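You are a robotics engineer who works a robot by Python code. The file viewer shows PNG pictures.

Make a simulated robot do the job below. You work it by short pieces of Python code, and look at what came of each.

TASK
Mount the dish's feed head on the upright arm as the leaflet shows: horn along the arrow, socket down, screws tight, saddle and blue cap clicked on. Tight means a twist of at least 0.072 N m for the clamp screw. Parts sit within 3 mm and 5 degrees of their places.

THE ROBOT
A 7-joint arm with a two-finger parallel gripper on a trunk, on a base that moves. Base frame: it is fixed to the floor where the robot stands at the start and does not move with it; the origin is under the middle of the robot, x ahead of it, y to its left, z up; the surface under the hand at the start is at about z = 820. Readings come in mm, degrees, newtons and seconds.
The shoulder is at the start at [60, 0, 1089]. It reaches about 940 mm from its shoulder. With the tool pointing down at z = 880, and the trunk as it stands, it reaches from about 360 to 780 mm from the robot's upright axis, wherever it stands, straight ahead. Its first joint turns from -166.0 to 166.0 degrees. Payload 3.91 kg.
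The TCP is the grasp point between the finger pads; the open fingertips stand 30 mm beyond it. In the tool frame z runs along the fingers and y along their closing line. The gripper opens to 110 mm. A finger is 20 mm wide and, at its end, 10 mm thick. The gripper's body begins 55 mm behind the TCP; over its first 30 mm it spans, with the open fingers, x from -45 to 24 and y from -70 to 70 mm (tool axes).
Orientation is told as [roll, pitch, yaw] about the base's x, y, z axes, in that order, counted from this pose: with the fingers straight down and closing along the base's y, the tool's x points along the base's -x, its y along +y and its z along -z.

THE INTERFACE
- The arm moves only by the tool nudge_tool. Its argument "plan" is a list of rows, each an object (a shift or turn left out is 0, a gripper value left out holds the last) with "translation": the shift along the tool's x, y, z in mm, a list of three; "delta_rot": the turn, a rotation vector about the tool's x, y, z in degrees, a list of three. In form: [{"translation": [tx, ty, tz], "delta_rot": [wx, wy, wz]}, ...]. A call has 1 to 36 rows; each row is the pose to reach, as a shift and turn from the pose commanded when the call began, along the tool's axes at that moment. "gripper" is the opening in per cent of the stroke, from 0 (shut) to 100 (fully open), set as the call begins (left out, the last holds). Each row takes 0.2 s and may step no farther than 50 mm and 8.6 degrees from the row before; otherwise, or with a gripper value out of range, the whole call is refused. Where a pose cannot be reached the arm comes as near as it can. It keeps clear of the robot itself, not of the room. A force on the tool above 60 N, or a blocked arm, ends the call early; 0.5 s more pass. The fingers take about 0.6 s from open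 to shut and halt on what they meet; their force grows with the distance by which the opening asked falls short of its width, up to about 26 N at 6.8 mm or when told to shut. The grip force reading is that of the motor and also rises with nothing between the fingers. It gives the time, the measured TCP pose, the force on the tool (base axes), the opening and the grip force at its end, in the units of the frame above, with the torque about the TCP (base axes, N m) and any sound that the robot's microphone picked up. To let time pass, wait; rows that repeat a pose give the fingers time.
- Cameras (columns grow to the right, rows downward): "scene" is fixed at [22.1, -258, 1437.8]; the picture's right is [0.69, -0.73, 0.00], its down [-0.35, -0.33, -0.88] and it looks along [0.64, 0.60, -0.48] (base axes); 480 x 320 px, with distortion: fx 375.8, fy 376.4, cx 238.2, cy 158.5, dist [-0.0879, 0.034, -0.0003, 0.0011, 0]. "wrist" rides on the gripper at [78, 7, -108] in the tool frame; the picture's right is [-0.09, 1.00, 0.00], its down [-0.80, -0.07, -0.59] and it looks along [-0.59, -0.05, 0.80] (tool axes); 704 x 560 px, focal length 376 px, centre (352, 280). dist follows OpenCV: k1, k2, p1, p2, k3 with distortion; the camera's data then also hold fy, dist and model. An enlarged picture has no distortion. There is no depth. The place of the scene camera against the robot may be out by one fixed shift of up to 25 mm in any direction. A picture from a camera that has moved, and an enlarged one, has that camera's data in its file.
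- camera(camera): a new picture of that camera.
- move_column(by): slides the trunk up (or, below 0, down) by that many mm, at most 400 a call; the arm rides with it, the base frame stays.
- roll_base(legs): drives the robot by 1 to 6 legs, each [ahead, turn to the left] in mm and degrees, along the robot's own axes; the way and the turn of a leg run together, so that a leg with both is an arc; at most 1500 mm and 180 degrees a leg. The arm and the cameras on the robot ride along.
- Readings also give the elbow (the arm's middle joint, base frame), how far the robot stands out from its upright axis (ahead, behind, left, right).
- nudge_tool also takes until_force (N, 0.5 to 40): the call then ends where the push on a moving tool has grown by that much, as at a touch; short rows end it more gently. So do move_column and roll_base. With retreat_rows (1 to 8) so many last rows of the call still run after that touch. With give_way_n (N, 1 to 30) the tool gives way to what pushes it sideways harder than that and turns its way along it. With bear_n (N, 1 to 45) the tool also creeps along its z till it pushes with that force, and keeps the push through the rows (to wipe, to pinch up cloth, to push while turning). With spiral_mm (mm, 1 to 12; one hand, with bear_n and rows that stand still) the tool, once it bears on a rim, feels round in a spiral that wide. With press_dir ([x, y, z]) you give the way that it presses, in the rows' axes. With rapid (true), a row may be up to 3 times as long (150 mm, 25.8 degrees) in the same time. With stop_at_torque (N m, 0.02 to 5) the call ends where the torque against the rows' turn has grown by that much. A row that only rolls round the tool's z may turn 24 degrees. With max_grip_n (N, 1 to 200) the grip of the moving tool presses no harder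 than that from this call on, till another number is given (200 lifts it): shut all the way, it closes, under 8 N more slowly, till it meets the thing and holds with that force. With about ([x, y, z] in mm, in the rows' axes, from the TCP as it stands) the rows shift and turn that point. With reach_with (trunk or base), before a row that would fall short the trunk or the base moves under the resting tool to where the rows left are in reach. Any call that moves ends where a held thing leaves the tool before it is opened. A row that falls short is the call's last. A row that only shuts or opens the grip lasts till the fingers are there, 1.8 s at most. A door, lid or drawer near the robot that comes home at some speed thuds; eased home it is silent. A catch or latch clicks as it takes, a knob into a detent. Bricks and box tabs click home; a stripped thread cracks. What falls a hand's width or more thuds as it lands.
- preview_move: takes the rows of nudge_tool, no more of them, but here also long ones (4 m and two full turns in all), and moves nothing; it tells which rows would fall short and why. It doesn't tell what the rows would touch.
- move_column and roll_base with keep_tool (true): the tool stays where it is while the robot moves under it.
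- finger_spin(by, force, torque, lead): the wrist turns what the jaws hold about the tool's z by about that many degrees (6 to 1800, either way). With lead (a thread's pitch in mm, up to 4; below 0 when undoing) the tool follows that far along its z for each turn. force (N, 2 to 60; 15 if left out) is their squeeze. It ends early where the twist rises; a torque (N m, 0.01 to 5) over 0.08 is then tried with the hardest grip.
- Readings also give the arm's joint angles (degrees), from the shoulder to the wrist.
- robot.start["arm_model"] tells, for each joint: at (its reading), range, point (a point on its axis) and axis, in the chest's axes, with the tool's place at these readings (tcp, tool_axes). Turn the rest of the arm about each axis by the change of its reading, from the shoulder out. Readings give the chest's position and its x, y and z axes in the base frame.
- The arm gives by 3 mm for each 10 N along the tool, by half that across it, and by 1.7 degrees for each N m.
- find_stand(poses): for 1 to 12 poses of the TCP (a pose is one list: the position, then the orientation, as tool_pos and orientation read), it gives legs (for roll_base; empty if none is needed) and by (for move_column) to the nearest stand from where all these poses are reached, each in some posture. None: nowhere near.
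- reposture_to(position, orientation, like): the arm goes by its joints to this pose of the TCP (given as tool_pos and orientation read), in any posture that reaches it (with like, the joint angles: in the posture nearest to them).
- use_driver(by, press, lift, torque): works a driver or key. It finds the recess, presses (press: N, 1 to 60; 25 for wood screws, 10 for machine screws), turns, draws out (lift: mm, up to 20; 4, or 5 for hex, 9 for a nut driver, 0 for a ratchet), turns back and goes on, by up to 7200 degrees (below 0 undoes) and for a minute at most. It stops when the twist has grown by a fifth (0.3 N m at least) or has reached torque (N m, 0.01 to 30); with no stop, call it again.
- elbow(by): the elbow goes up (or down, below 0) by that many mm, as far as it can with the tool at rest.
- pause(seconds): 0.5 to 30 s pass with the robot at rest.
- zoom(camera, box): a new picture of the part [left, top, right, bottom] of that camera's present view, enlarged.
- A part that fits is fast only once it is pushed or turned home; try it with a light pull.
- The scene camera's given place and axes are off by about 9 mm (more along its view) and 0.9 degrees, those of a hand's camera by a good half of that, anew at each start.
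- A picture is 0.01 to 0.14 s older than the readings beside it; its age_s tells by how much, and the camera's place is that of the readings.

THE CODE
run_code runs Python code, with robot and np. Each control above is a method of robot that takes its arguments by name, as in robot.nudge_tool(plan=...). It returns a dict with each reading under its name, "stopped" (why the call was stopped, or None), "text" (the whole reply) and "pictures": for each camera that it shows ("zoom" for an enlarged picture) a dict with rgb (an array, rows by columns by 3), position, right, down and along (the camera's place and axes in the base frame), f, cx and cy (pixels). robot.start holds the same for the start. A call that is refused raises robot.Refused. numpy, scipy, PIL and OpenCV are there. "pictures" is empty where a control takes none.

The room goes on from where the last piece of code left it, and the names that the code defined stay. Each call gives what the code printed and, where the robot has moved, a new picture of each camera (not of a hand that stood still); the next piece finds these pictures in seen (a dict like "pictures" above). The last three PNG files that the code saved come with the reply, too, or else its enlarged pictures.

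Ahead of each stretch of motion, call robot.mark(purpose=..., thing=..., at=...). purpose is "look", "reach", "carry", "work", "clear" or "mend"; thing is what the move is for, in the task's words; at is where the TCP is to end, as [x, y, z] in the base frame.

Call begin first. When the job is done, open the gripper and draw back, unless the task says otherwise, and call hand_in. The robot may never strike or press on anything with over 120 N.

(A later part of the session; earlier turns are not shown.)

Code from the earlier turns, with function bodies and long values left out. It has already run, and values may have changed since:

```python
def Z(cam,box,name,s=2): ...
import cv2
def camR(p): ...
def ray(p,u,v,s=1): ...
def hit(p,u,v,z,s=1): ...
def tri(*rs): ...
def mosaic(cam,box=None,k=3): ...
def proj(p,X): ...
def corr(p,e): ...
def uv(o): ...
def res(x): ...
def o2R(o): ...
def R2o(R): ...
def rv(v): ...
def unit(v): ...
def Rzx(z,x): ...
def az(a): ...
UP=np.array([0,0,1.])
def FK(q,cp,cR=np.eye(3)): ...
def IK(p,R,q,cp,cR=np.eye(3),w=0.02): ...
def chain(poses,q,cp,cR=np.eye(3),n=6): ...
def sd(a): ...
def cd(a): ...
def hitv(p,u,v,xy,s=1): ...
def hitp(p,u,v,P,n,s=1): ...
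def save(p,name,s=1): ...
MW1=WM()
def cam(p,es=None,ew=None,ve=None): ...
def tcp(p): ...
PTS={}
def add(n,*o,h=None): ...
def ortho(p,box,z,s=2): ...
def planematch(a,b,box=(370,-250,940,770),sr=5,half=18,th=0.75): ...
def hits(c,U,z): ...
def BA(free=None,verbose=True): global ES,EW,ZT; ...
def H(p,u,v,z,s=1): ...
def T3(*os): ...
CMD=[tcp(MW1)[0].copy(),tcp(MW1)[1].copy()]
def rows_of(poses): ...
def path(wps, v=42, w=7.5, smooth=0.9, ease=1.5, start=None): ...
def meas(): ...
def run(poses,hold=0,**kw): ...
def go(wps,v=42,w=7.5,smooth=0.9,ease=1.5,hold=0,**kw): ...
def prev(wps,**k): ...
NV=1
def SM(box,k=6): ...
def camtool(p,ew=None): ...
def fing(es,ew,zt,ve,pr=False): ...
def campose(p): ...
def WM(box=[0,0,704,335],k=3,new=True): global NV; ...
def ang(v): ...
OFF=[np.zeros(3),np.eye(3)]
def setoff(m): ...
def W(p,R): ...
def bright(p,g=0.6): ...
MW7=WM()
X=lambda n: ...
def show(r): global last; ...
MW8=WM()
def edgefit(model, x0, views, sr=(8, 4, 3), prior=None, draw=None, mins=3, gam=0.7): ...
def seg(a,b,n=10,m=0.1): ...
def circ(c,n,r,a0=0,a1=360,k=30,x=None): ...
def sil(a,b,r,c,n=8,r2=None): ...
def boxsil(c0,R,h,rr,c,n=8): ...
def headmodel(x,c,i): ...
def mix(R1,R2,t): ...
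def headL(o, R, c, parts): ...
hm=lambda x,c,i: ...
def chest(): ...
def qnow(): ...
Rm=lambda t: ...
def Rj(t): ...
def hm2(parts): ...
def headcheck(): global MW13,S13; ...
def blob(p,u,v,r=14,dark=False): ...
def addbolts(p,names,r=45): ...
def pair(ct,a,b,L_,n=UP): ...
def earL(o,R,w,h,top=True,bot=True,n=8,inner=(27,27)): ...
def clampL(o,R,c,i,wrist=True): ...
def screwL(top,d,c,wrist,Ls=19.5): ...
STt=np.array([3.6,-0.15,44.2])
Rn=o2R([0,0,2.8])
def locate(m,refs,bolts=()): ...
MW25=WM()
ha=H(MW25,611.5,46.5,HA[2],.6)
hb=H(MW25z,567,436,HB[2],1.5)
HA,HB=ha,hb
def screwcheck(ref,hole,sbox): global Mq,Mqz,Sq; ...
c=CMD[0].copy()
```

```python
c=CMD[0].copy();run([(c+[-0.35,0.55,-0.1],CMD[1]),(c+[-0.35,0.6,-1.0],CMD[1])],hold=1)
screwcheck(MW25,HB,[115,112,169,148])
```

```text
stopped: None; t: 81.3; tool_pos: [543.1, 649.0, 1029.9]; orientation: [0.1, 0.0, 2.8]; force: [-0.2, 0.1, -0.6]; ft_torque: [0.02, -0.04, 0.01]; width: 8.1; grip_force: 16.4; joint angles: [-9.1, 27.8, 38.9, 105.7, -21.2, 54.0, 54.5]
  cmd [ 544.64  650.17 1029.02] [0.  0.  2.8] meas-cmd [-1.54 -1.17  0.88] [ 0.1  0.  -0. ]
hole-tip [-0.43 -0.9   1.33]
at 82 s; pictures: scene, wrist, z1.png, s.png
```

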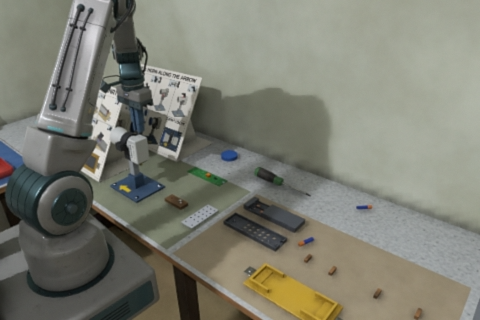

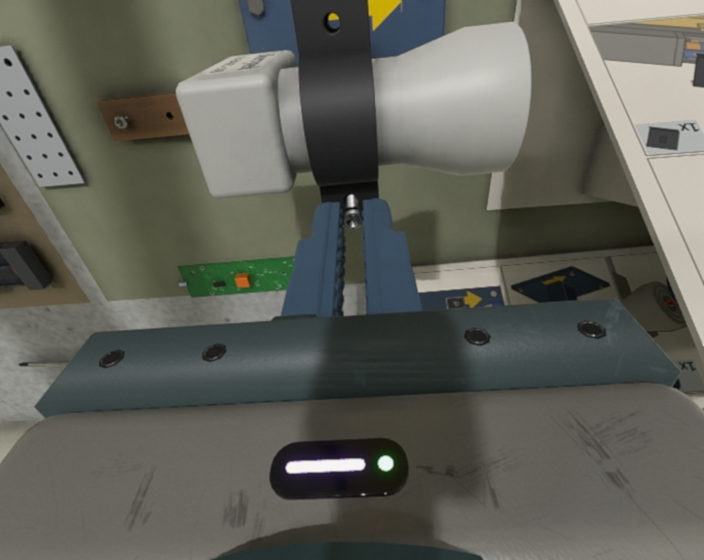

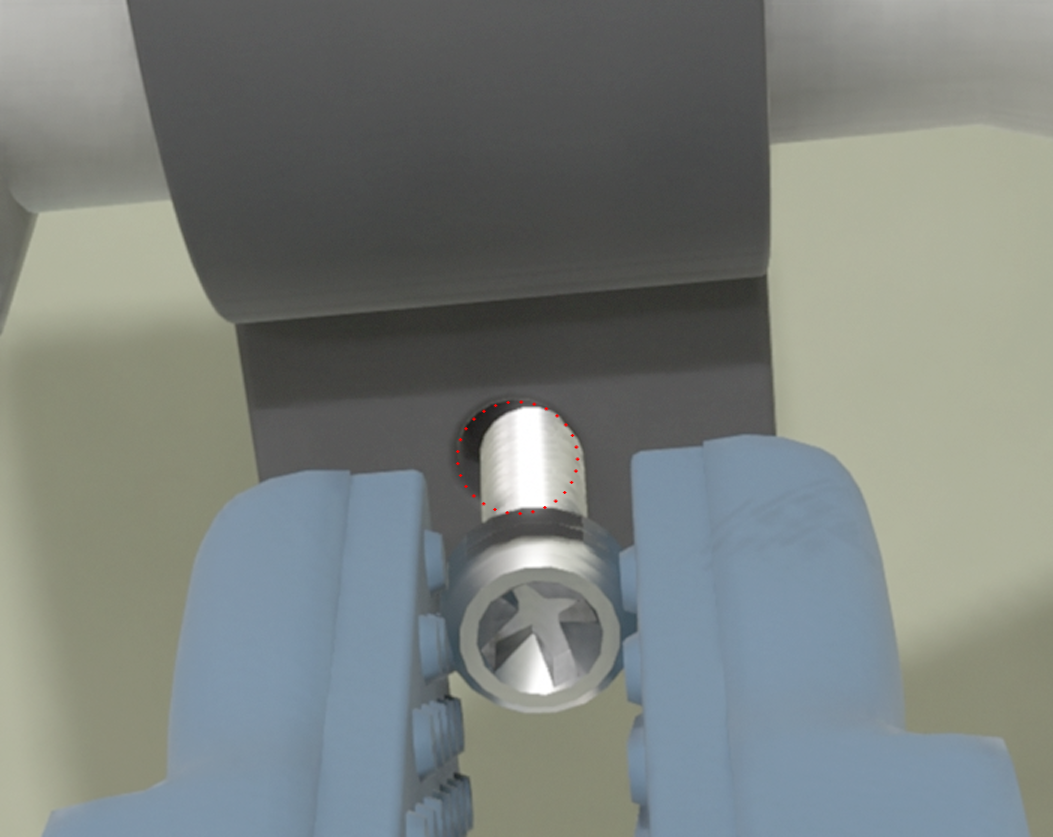

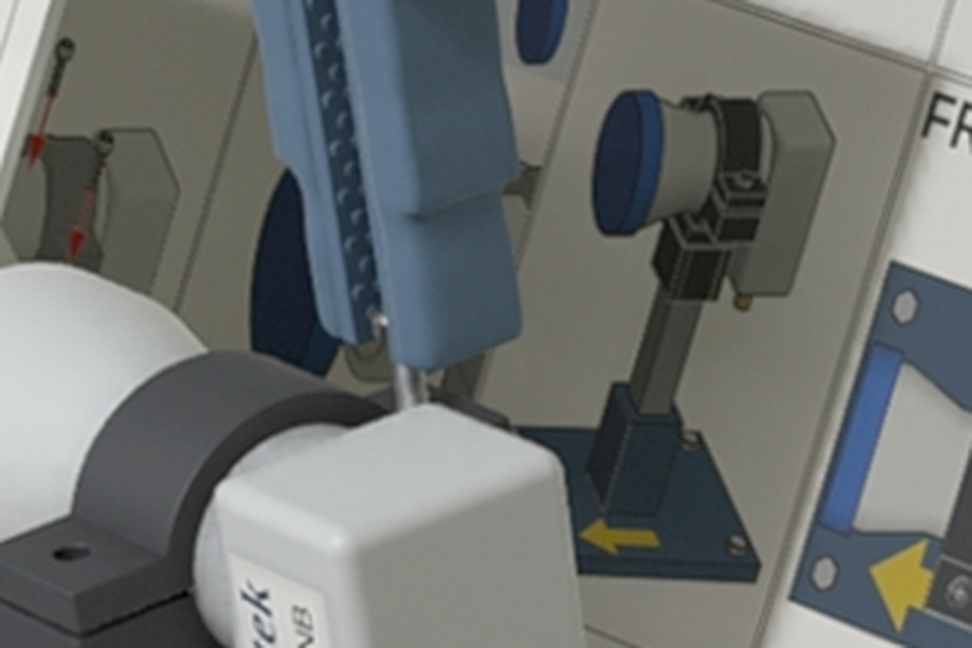

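```python
c=CMD[0].copy();run([(c+[0.15,-0.5,-0.4],CMD[1]),(c+[0.15,-0.6,-1.5],CMD[1]),(c+[0.15,-0.7,-2.8],CMD[1])],hold=2)
screwcheck(MW25,HB,[115,112,169,148])
```

```text
stopped: None; t: 82.6; tool_pos: [543.1, 650.4, 1025.2]; orientation: [0.1, 0.0, 2.7]; force: [0.7, 0.4, -0.1]; mean force: [-0.27, 0.48, -0.48]; ft_torque: [-0.01, -0.02, 0.01]; width: 8.1; grip_force: 15.6; joint angles: [-9.3, 28.1, 38.7, 105.8, -21.5, 53.6, 54.7]
  cmd [ 544.79  649.47 1026.22] [0.  0.  2.8] meas-cmd [-1.69  0.93 -1.02] [ 0.1  0.  -0.1]
hole-tip [-0.23 -1.15  4.37]
at 83 s; pictures: scene, wrist, z1.png, s.png
```

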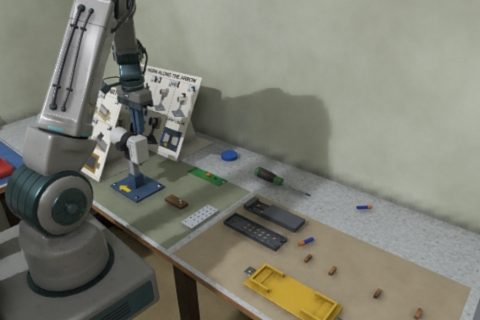

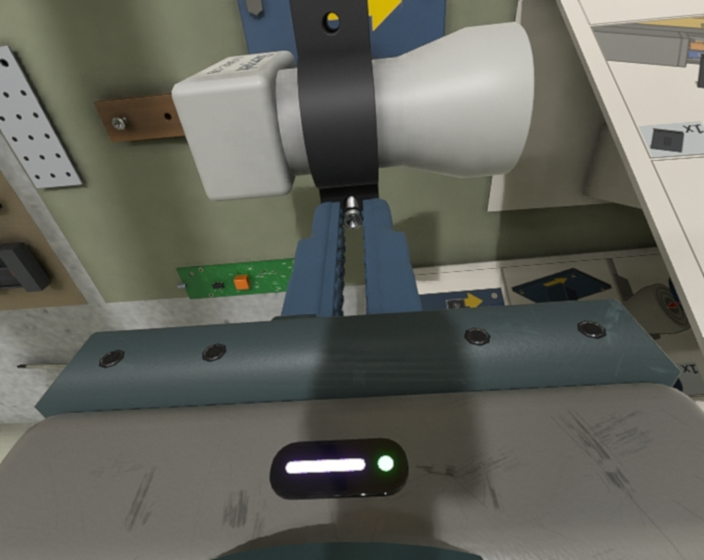

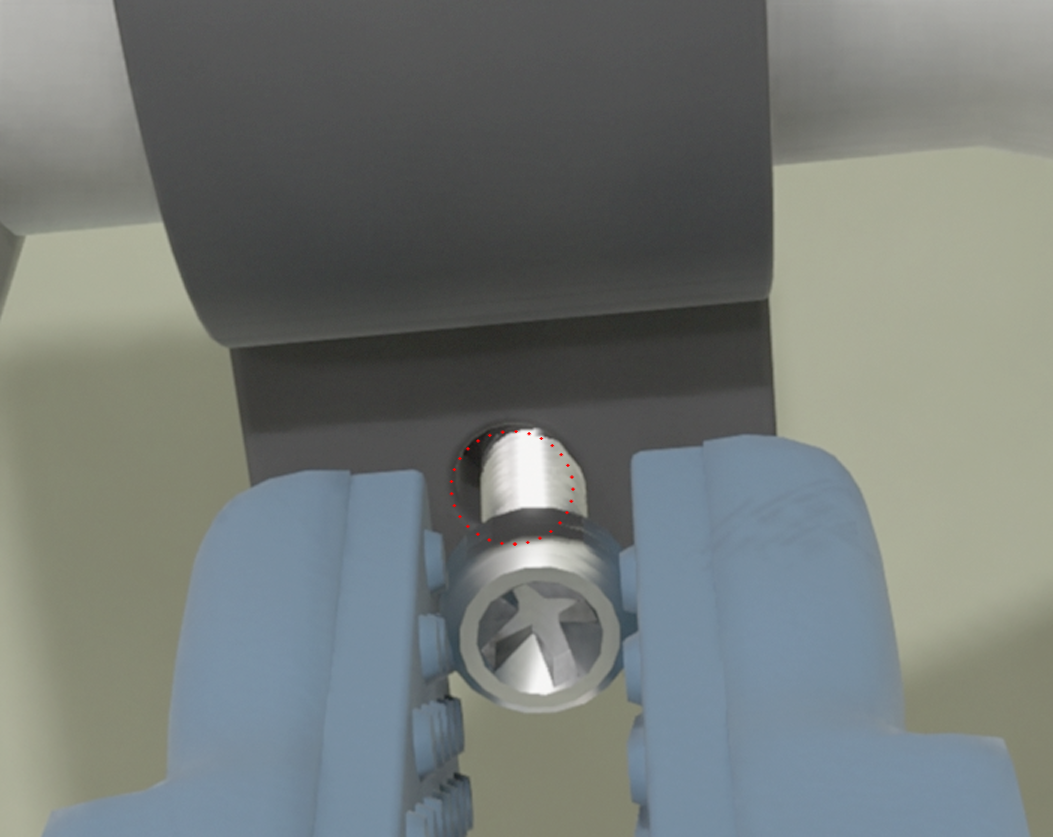

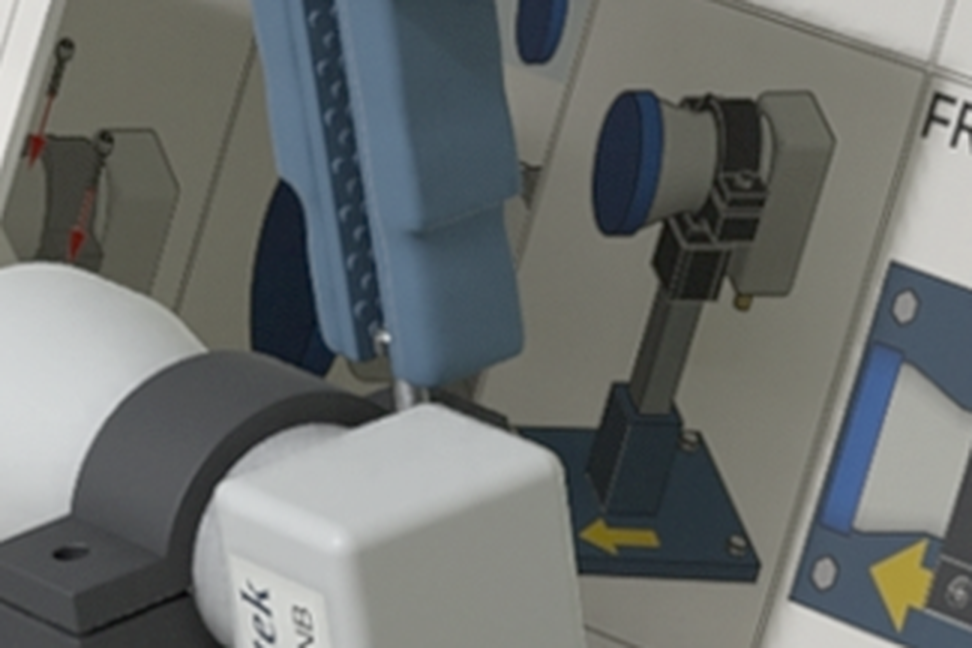

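```python
c=CMD[0].copy();run([(c+[-0.1,-0.9,-0.8],CMD[1])]+[(c+[-0.15,-1.0,-d],CMD[1]) for d in(2,3,4,5,6)],until_force=2)
screwcheck(MW25,HB,[115,112,169,148])
```

```text
stopped: stopped in row 6: the force on the tool changed by as much as was asked; the commanded pose now lies on the row's line, as far along as the tool got; t: 84.8; tool_pos: [542.7, 648.3, 1022.1]; orientation: [0.1, 0.0, 2.7]; force: [0.5, -0.2, -0.3]; ft_torque: [-0.01, -0.01, 0.03]; width: 8.1; grip_force: 16.6; joint angles: [-9.4, 28.3, 38.5, 106.4, -21.7, 52.9, 54.8]
  cmd [ 542.7  648.3 1022.1] [0.1 0.  2.7] meas-cmd [0. 0. 0.] [0. 0. 0.]
hole-tip [0.6  0.09 8.35]
at 87 s; pictures: scene, wrist, z1.png, s.png
```

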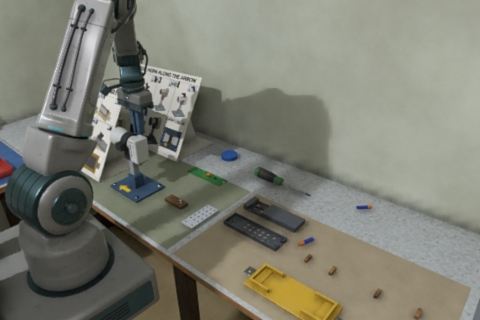

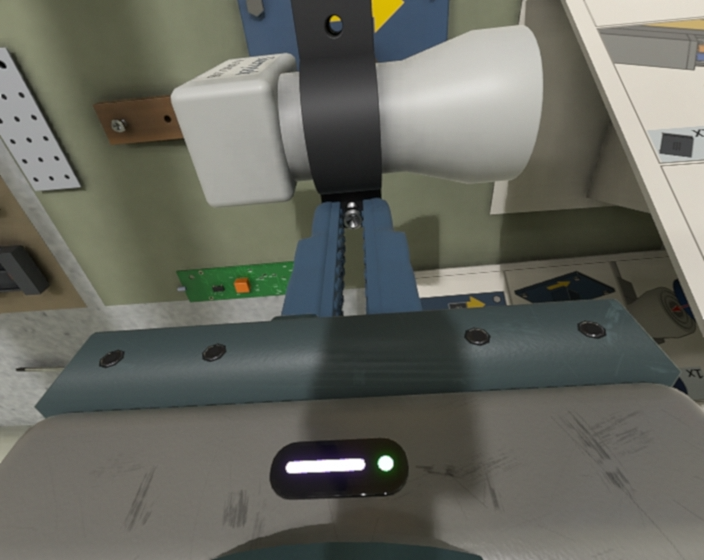

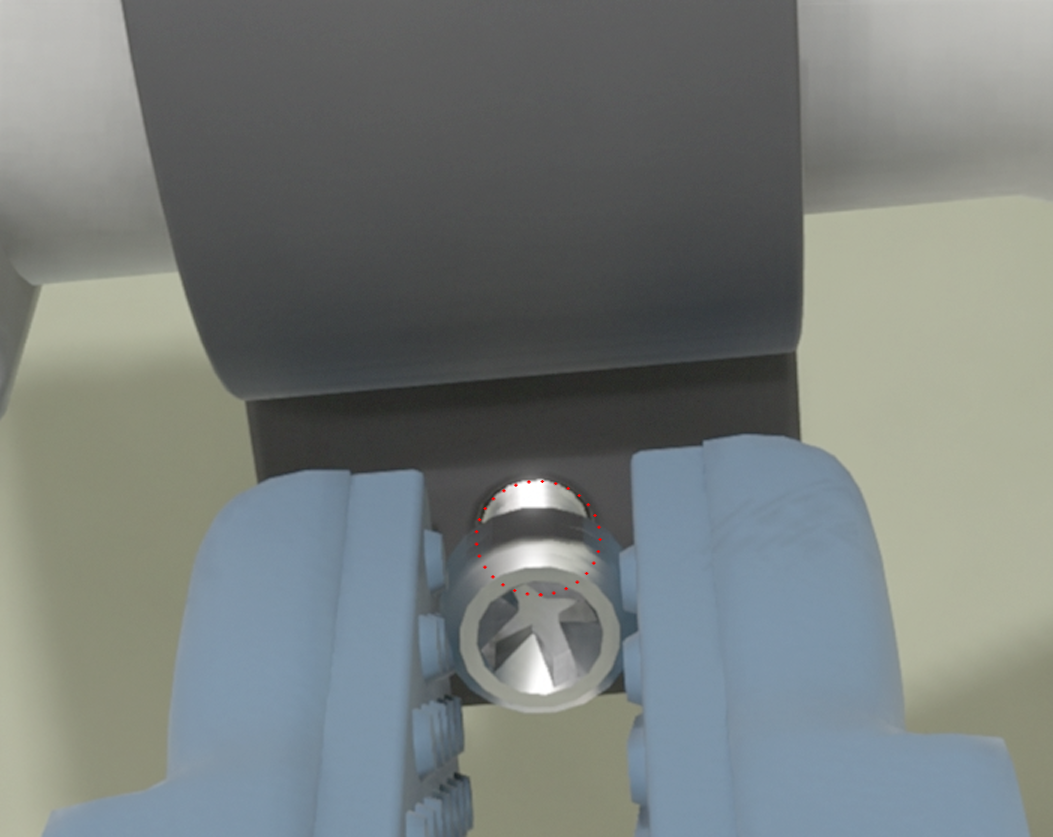

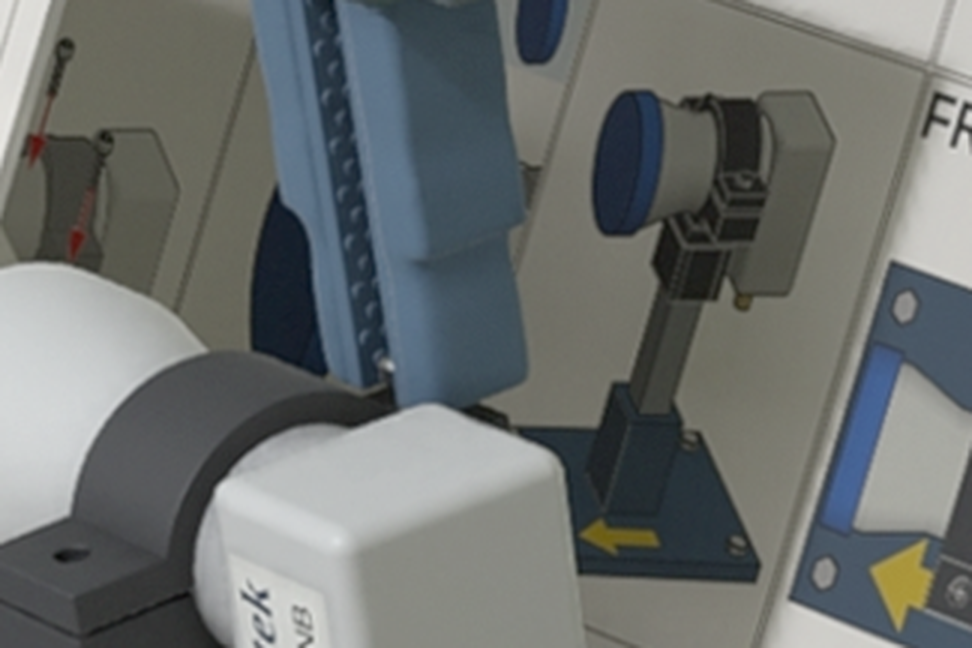

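```python
robot.mark(purpose='clear',thing='first clamp screw',at=[545,620,1062])
c0=CMD[0].copy();cB=c0.copy()
run([(c0,CMD[1])]*3,gripper=20,max_grip_n=200)
z=WM([293,150,410,243],6);save(bright(z,.6),'z2.png',1)
s2=X(7).copy();Rs_=o2R([0,0,15]);Pg=s2+[0,0,24.5]+4*Rs_[:,0]
OFF[0]=np.array([-1,-1.5,1.5]);OFF[1]=np.eye(3)
robot.mark(purpose='reach',thing='second clamp screw',at=[float(v) for v in Pg])
go([(c0+[1,0,30],None),(c0+[8,-60,45],None),W(Pg+[10,15,150],Rs_),W(Pg+[0,0,60],Rs_),W(Pg+[0,0,16],Rs_)],v=32,ease=2.5,smooth=0.6,hold=1)
MW26=WM();save(bright(MW26,.8),'mw.png',0.6);MW26z=WM([293,150,410,243],6,new=False);save(bright(MW26z,.8),'z1.png',1)
```

```text
stopped: None; t: 87.6; tool_pos: [542.8, 648.4, 1022.1]; orientation: [0.1, 0.0, 2.7]; force: [-0.7, 0.1, -0.7]; mean force: [-0.24, 0.03, -0.06]; ft_torque: [-0.03, -0.01, 0.0]; width: 22.5; grip_force: 0.0; joint angles: [-9.4, 28.3, 38.5, 106.3, -21.7, 52.9, 54.8]
  cmd [ 542.7  648.3 1022.1] [0.1 0.  2.7] meas-cmd [0.1 0.1 0. ] [0. 0. 0.]
stopped: None; t: 90.8; tool_pos: [530.7, 467.9, 879.4]; orientation: [0.1, 0.4, 15.0]; force: [0.6, 0.8, 0.3]; ft_torque: [-0.01, 0.02, -0.03]; width: 22.5; grip_force: 0.1; joint angles: [3.5, 32.9, 26.1, 129.2, -34.1, 25.1, 35.1]
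  cmd [532.54 469.93 877.55] [ 0.  0. 15.] meas-cmd [-1.84 -2.03  1.85] [-0.01  0.41 -0.  ]
at 91 s; pictures: scene, wrist, z2.png, mw.png, z1.png
```

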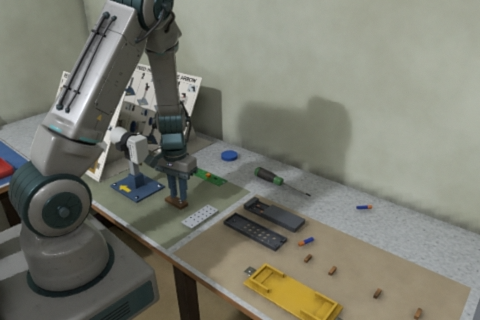

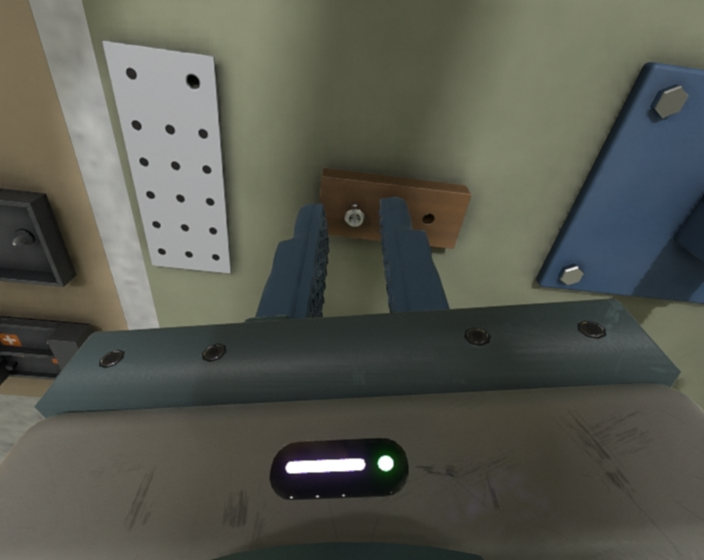

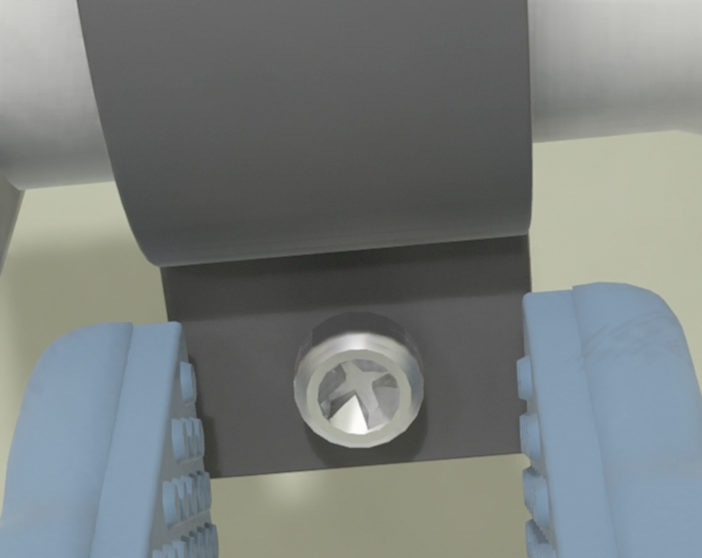

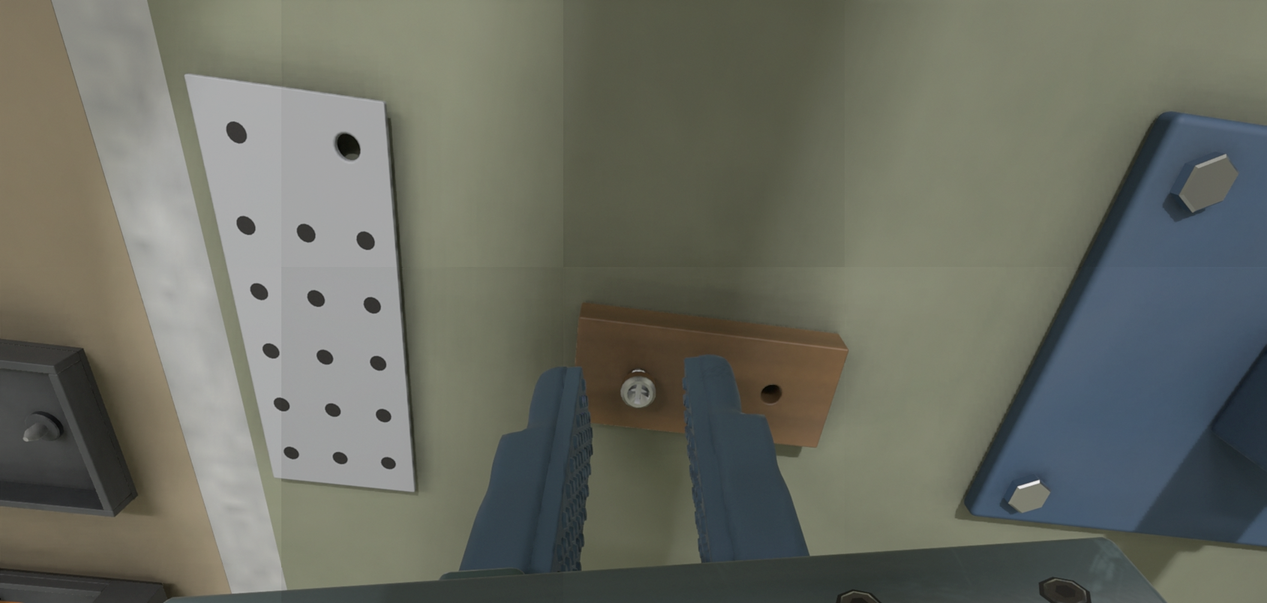

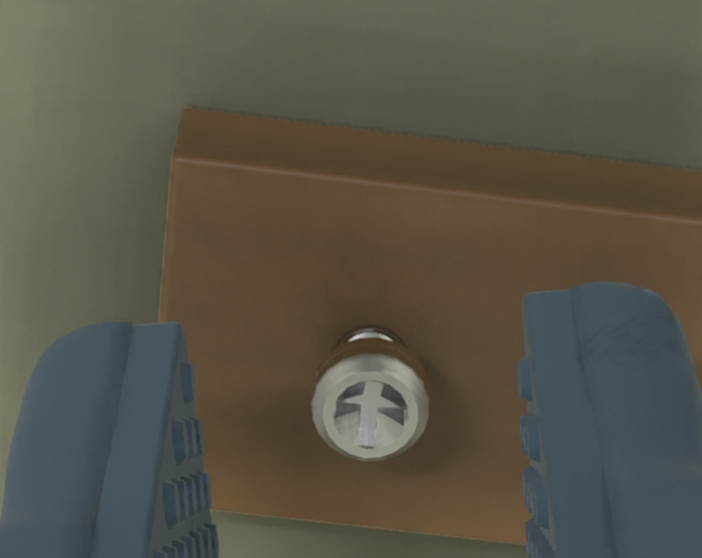

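```python
zB=z
add(7,(MW26z,370,413));add(4,(MW26,347.5,146.5,.6));add(5,(MW26,236,132,.6));add('k1',(MW26,388.5,463,.6));add('k2',(MW26,291,453,.6));add(10,(MW26,1208.5,183.5,.6));add(11,(MW26,1028.5,496.5,.6))
BA(free=[NV]);setoff(MW26)
s2=H(MW26z,370,413,X(6)[2]);Pg=s2+[0,0,24.0]+4*Rs_[:,0];print(s2)
go([W(Pg,Rs_)],v=8,hold=1)
z=WM([293,190,410,283],6);save(bright(z,.7),'z1.png',1)
```

```text
ES [ -8.23  -0.02 -14.32   0.41  -0.     0.93] EW [-0.19  6.02 -3.42  0.13 -0.2   0.02] ZT 819.49
{32: array([ 0.84, -0.04, -1.17, -0.06, -0.03,  0.06])}
offset [-0.76 -1.79  2.44] [-0.12  0.51  0.03]
[535.49 469.31 838.58]
stopped: None; t: 91.9; tool_pos: [531.2, 467.9, 862.4]; orientation: [-0.2, -0.2, 15.0]; force: [0.2, 0.2, -0.1]; ft_torque: [-0.02, 0.03, 0.0]; width: 22.5; grip_force: 0.0; joint angles: [0.3, 35.1, 22.3, 129.2, -36.9, 21.6, 37.8]
  cmd [532.39 470.07 860.14] [-0.02 -0.52 14.97] meas-cmd [-1.19 -2.17  2.26] [-0.26  0.26  0.03]
at 92 s; pictures: scene, wrist, z1.png
```

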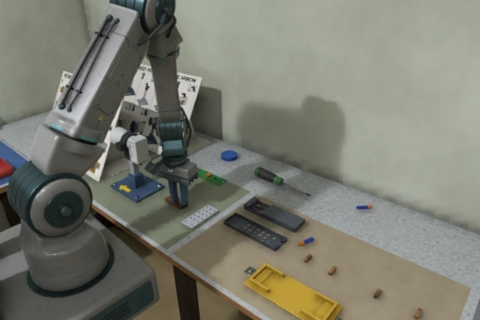

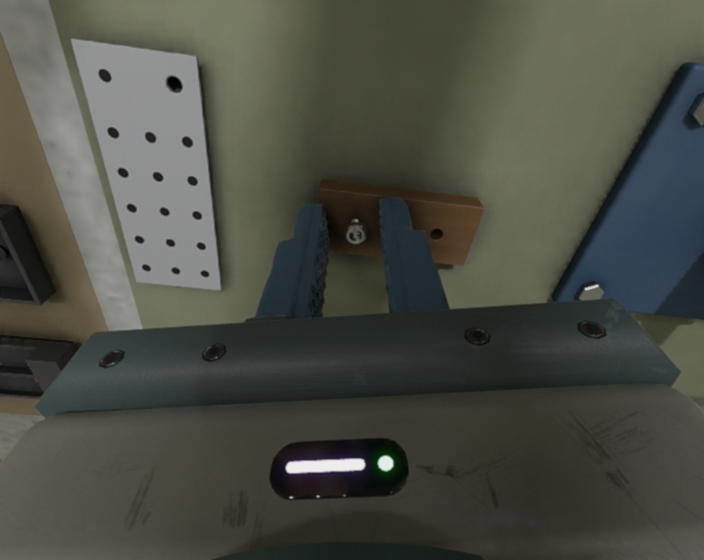

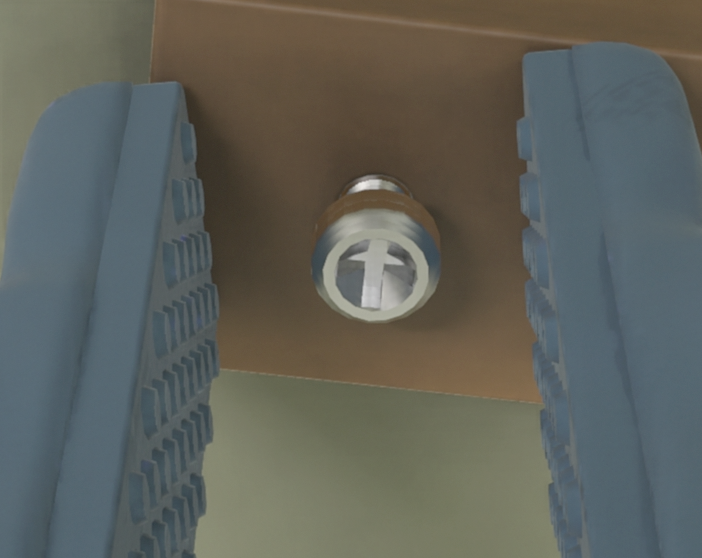

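```python
sh=hit(camtool(z),375,275,24);print(sh)
run([tuple(CMD)],gripper=0,hold=4,max_grip_n=15)
STt=np.array([sh[0],0,43.2]);Ph=HA+[0,0,5]-Rn@STt
robot.mark(purpose='carry',thing='second clamp screw',at=[float(Ph[0]),float(Ph[1]),1021])
OFF[0]=np.array([-0.3,-1.3,-0.5]);OFF[1]=np.eye(3)
P1=path([(CMD[0]+[0,0,20],None)],v=8,ease=1)
P2=path([(CMD[0]+[-5,10,110],mix(CMD[1],Rn,.5)),W(Ph+[0,-75,35],Rn),W(Ph+[0,0,24],Rn),W(Ph,Rn)],v=30,ease=2.5,start=P1[-1])
run(P1+P2,hold=1)
MW27=WM();MW27z=WM([293,170,410,263],6,new=False);save(bright(MW27,.7),'mw.png',.6);save(bright(MW27z,.6),'z1.png',1.5);S27=SM([100,118,154,154]);save(bright(S27,.7),'s.png',3)
```

```text
[-3.32  0.54 24.  ]
stopped: None; t: 93.7; tool_pos: [531.3, 468.2, 862.2]; orientation: [-0.2, -0.2, 15.0]; force: [-1.3, 0.9, 0.5]; mean force: [0.1, -0.05, 0.12]; ft_torque: [-0.03, -0.01, 0.02]; width: 7.9; grip_force: 19.4; joint angles: [0.2, 35.1, 22.2, 129.2, -36.9, 21.7, 37.9]
  cmd [532.39 470.07 860.14] [-0.02 -0.52 14.97] meas-cmd [-1.09 -1.87  2.06] [-0.26  0.26  0.03]
stopped: None; t: 97.8; tool_pos: [470.0, 644.1, 1036.1]; orientation: [-0.4, 0.4, 3.2]; force: [0.5, 0.3, 0.8]; ft_torque: [-0.02, 0.0, 0.0]; width: 7.9; grip_force: 19.2; joint angles: [-9.2, 19.9, 42.6, 116.2, -17.4, 50.6, 57.9]
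  cmd [ 471.05  645.27 1034.72] [0.  0.  2.8] meas-cmd [-1.05 -1.17  1.38] [-0.42  0.38  0.4 ]
at 98 s; pictures: scene, wrist, mw.png, z1.png, s.png
```

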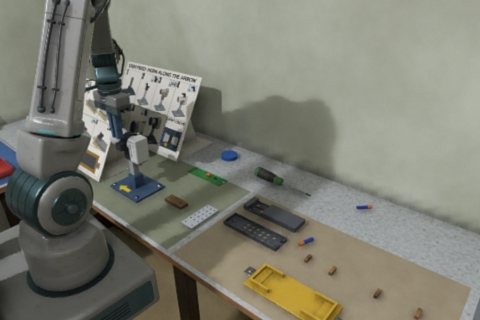

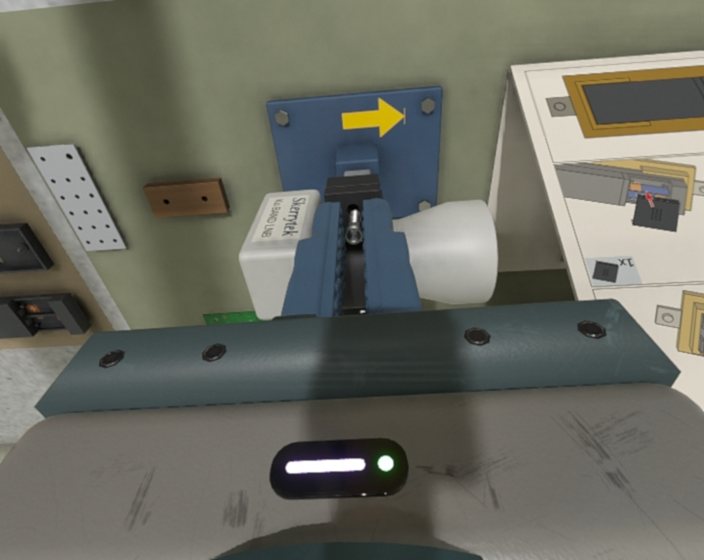

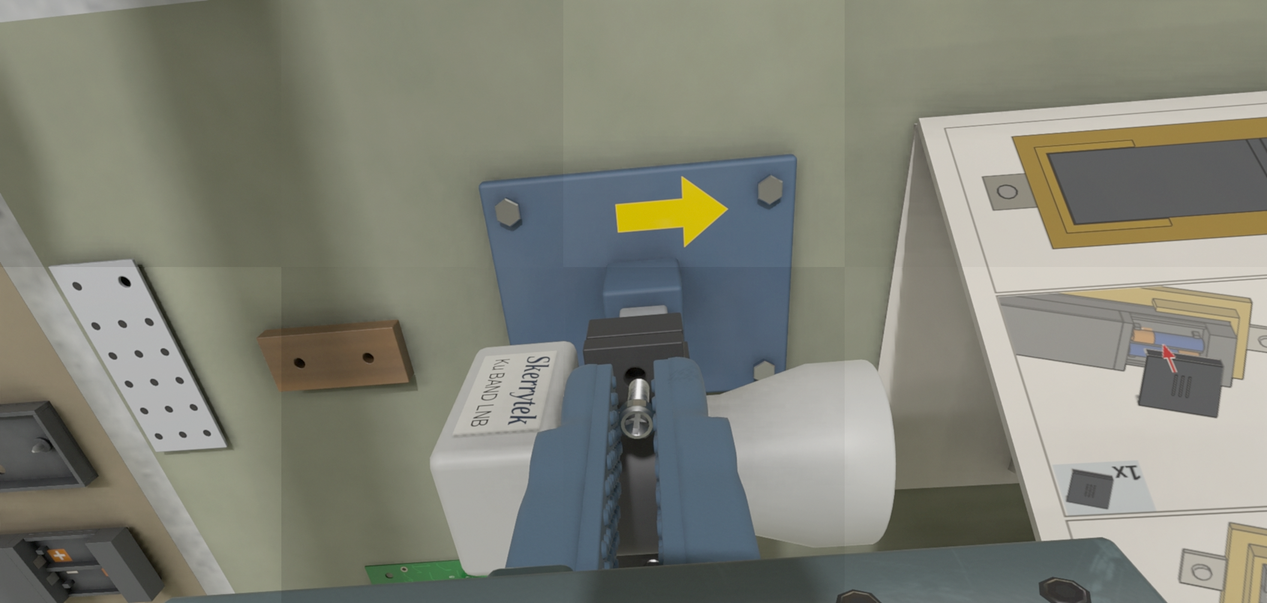

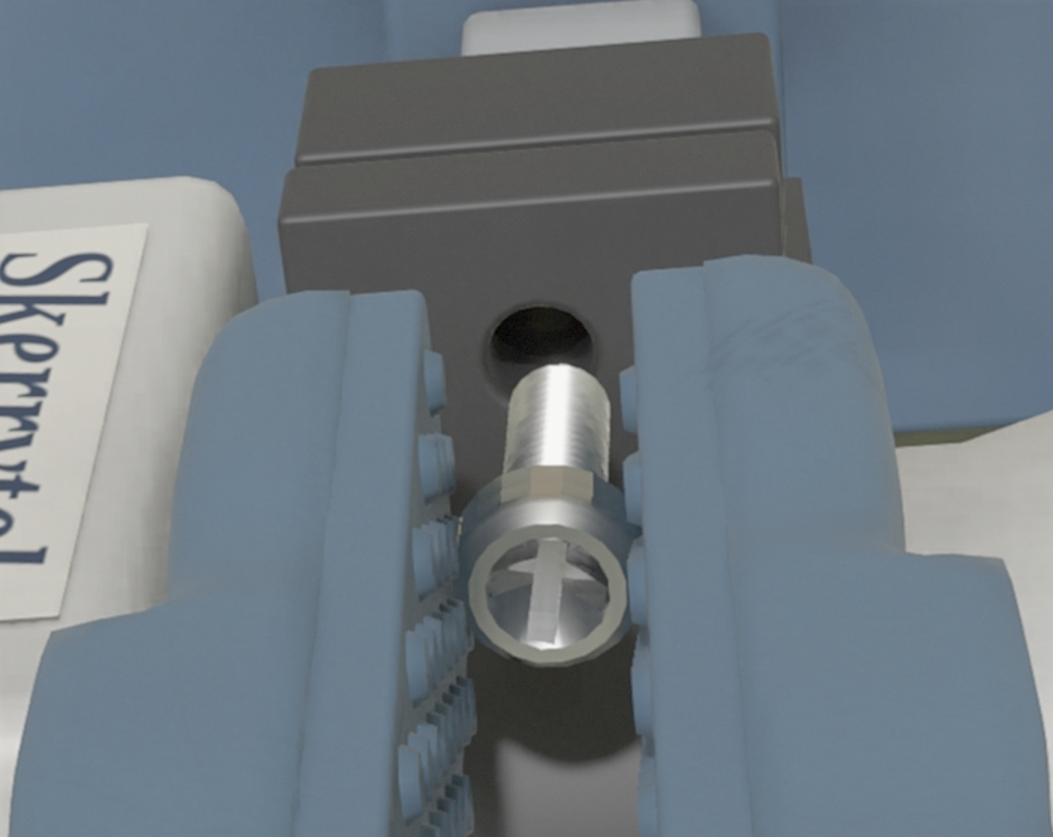

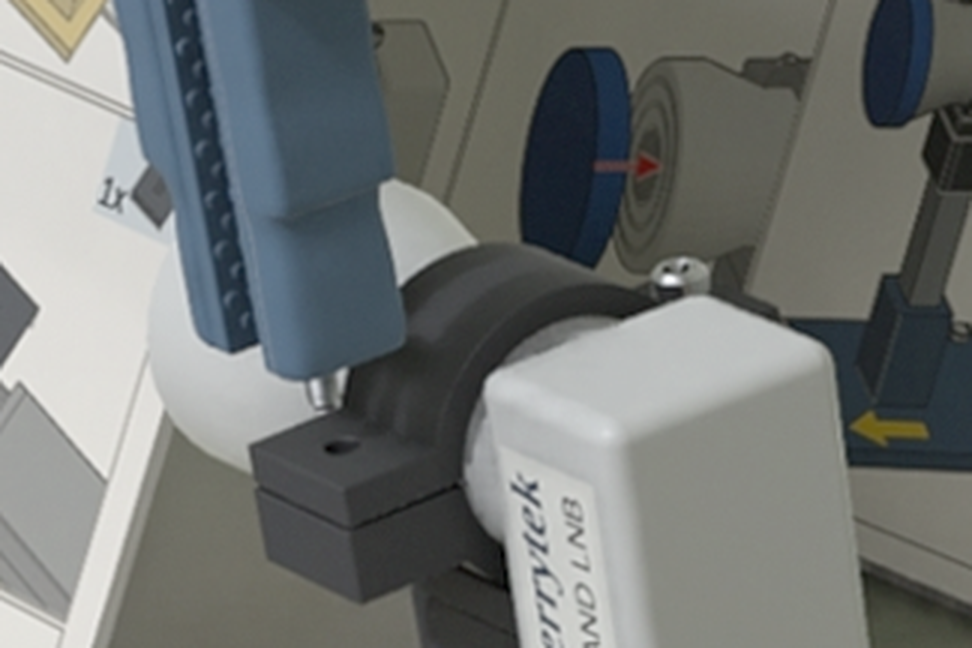

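```python
add(4,(MW27,124.5,281.5,.6));add('k1',(MW27,207,433,.6));add(10,(MW27,508,211.5,.6));add('b3',(MW27,770.5,189.5,.6));add('a4',(MW27,728,209,.6));add('a2',(MW27,618,233,.6));add('SC1',(MW27z,296,164,1.5));add('KA2',(MW27z,541,357,1.5),(S27,341,446,3))
locate(MW27,[MW1,MW7,MW8]);p,R=tcp(MW27)
tip=T3((MW27z,560,408,1.5),(S27,326,404,3));print(tip,X('KA2'),PTS['KA2']['r'],HA)
STt=R.T@(tip[0]-p);print(STt,hit(camtool(MW27z),548,594,24,1.5),X('KA2')-tip[0])
print('screw B head',hitv(cam(S27),680,266,HB[:2],3))
```

```text
(1, 34) 65 median 0.3; (6, 34) 46 median 0.24; (7, 34) 22 median 0.26; 
ES [ -8.23  -0.02 -14.32   0.41  -0.     0.93] EW [-0.19  6.02 -3.42  0.13 -0.2   0.02] ZT 819.49
{34: array([ 0.47,  0.09,  0.66, -0.06,  0.06,  0.14])}
[ 470.81  644.64 1035.17] [-0.41  0.3   3.25]
(array([473.33, 645.03, 993.23]), [0.02, 0.02]) [473.95 643.97 986.  ] [0.0, 0.1] [474.07 644.13 986.02]
[-2.76  0.54 41.92] [-3.32 -0.15 24.  ] [ 0.63 -1.05 -7.23]
screw B head [540.1  647.55 993.43]
at 98 s; pictures: none, as the robot has not moved
```

```python
HA=X('KA2').copy()
c=CMD[0]+[0.55,-0.8,0]
run([(c+[0,0,-d],CMD[1]) for d in(2,4,6,7.5,9,10.5,12,13.5,15,16,17)],until_force=2)
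screwcheck(MW27,HA,[100,118,154,154])
```

```text
stopped: stopped in row 6: the force on the tool changed by as much as was asked; the commanded pose now lies on the row's line, as far along as the tool got; t: 99.5; tool_pos: [471.6, 643.8, 1027.8]; orientation: [-0.3, 0.2, 2.6]; force: [0.3, -0.2, 1.1]; ft_torque: [0.04, 0.0, -0.02]; width: 7.9; grip_force: 19.0; joint angles: [-9.8, 20.8, 41.8, 116.5, -18.2, 49.6, 58.8]
  cmd [ 471.6  643.8 1027.8] [-0.3  0.2  2.6] meas-cmd [0. 0. 0.] [0. 0. 0.]
hole-tip [-1.72 -0.45  0.21]
at 100 s; pictures: scene, wrist, z1.png, s.png
```

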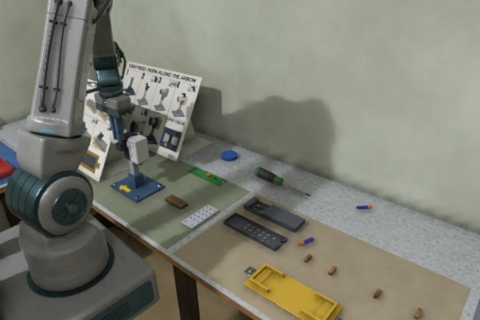

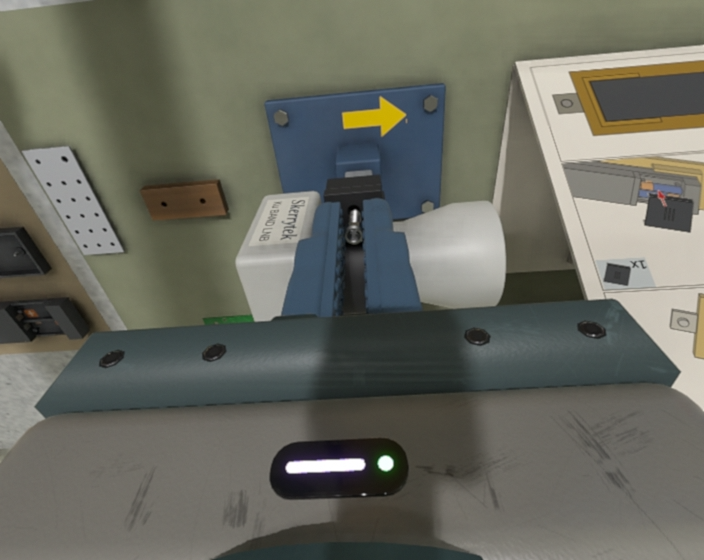

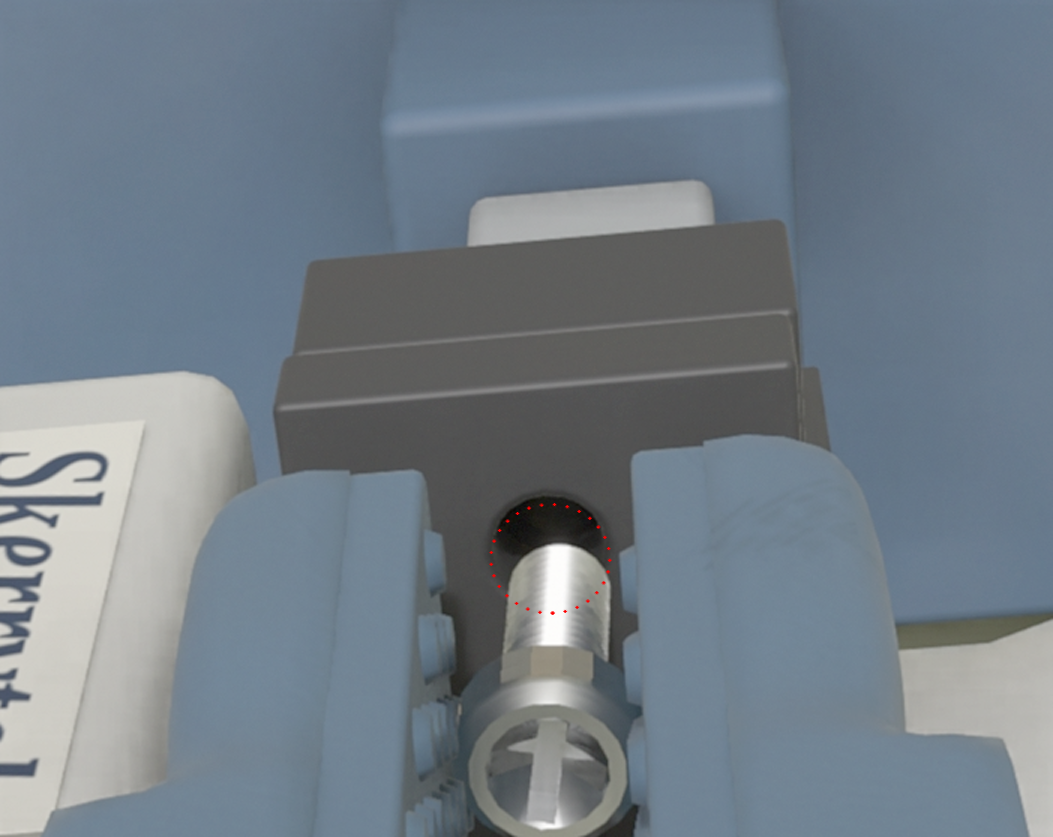

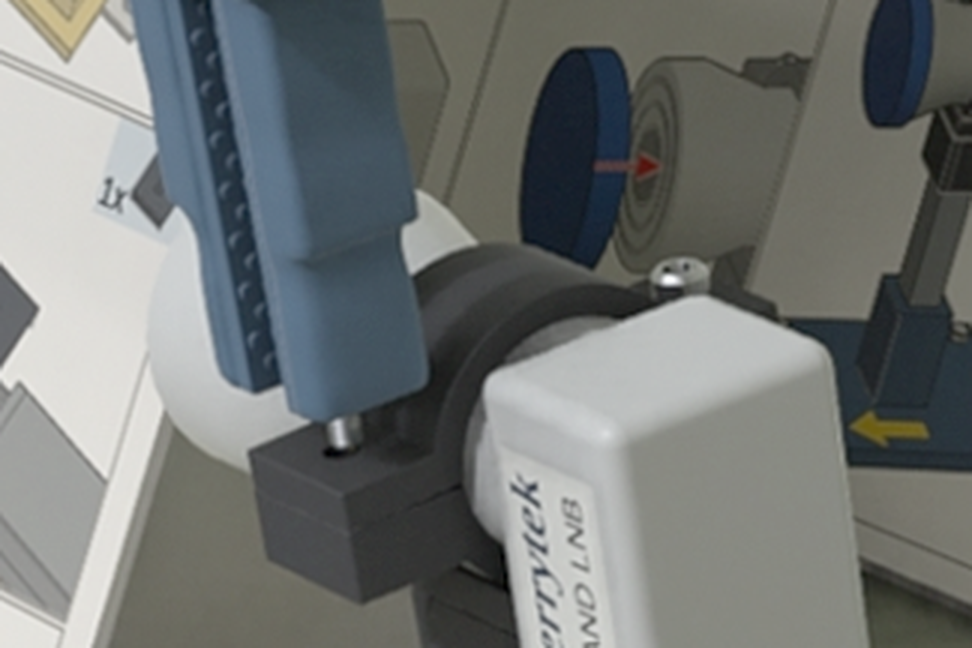

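```python
c=CMD[0].copy()
run([(c+[-0.4,-0.1,0.9],CMD[1]),(c+[-1.4,-0.4,0.8],CMD[1])]+[(c+[-1.55,-0.4,-d],CMD[1]) for d in(0.5,2,3.5,5,6.5,8,9)],until_force=2)
screwcheck(MW27,HA,[100,118,154,154])
```

```text
stopped: None; t: 101.6; tool_pos: [469.3, 642.8, 1020.2]; orientation: [-0.3, 0.3, 2.6]; force: [0.2, 0.2, -0.2]; ft_torque: [0.02, -0.03, 0.02]; width: 7.9; grip_force: 19.4; joint angles: [-10.3, 21.3, 41.3, 117.2, -18.8, 48.5, 59.5]
  cmd [ 470.05  643.4  1018.8 ] [-0.3  0.2  2.6] meas-cmd [-0.75 -0.6   1.4 ] [-0.   0.1  0. ]
hole-tip [0.3  0.1  7.58]
at 102 s; pictures: scene, wrist, z1.png, s.png
```

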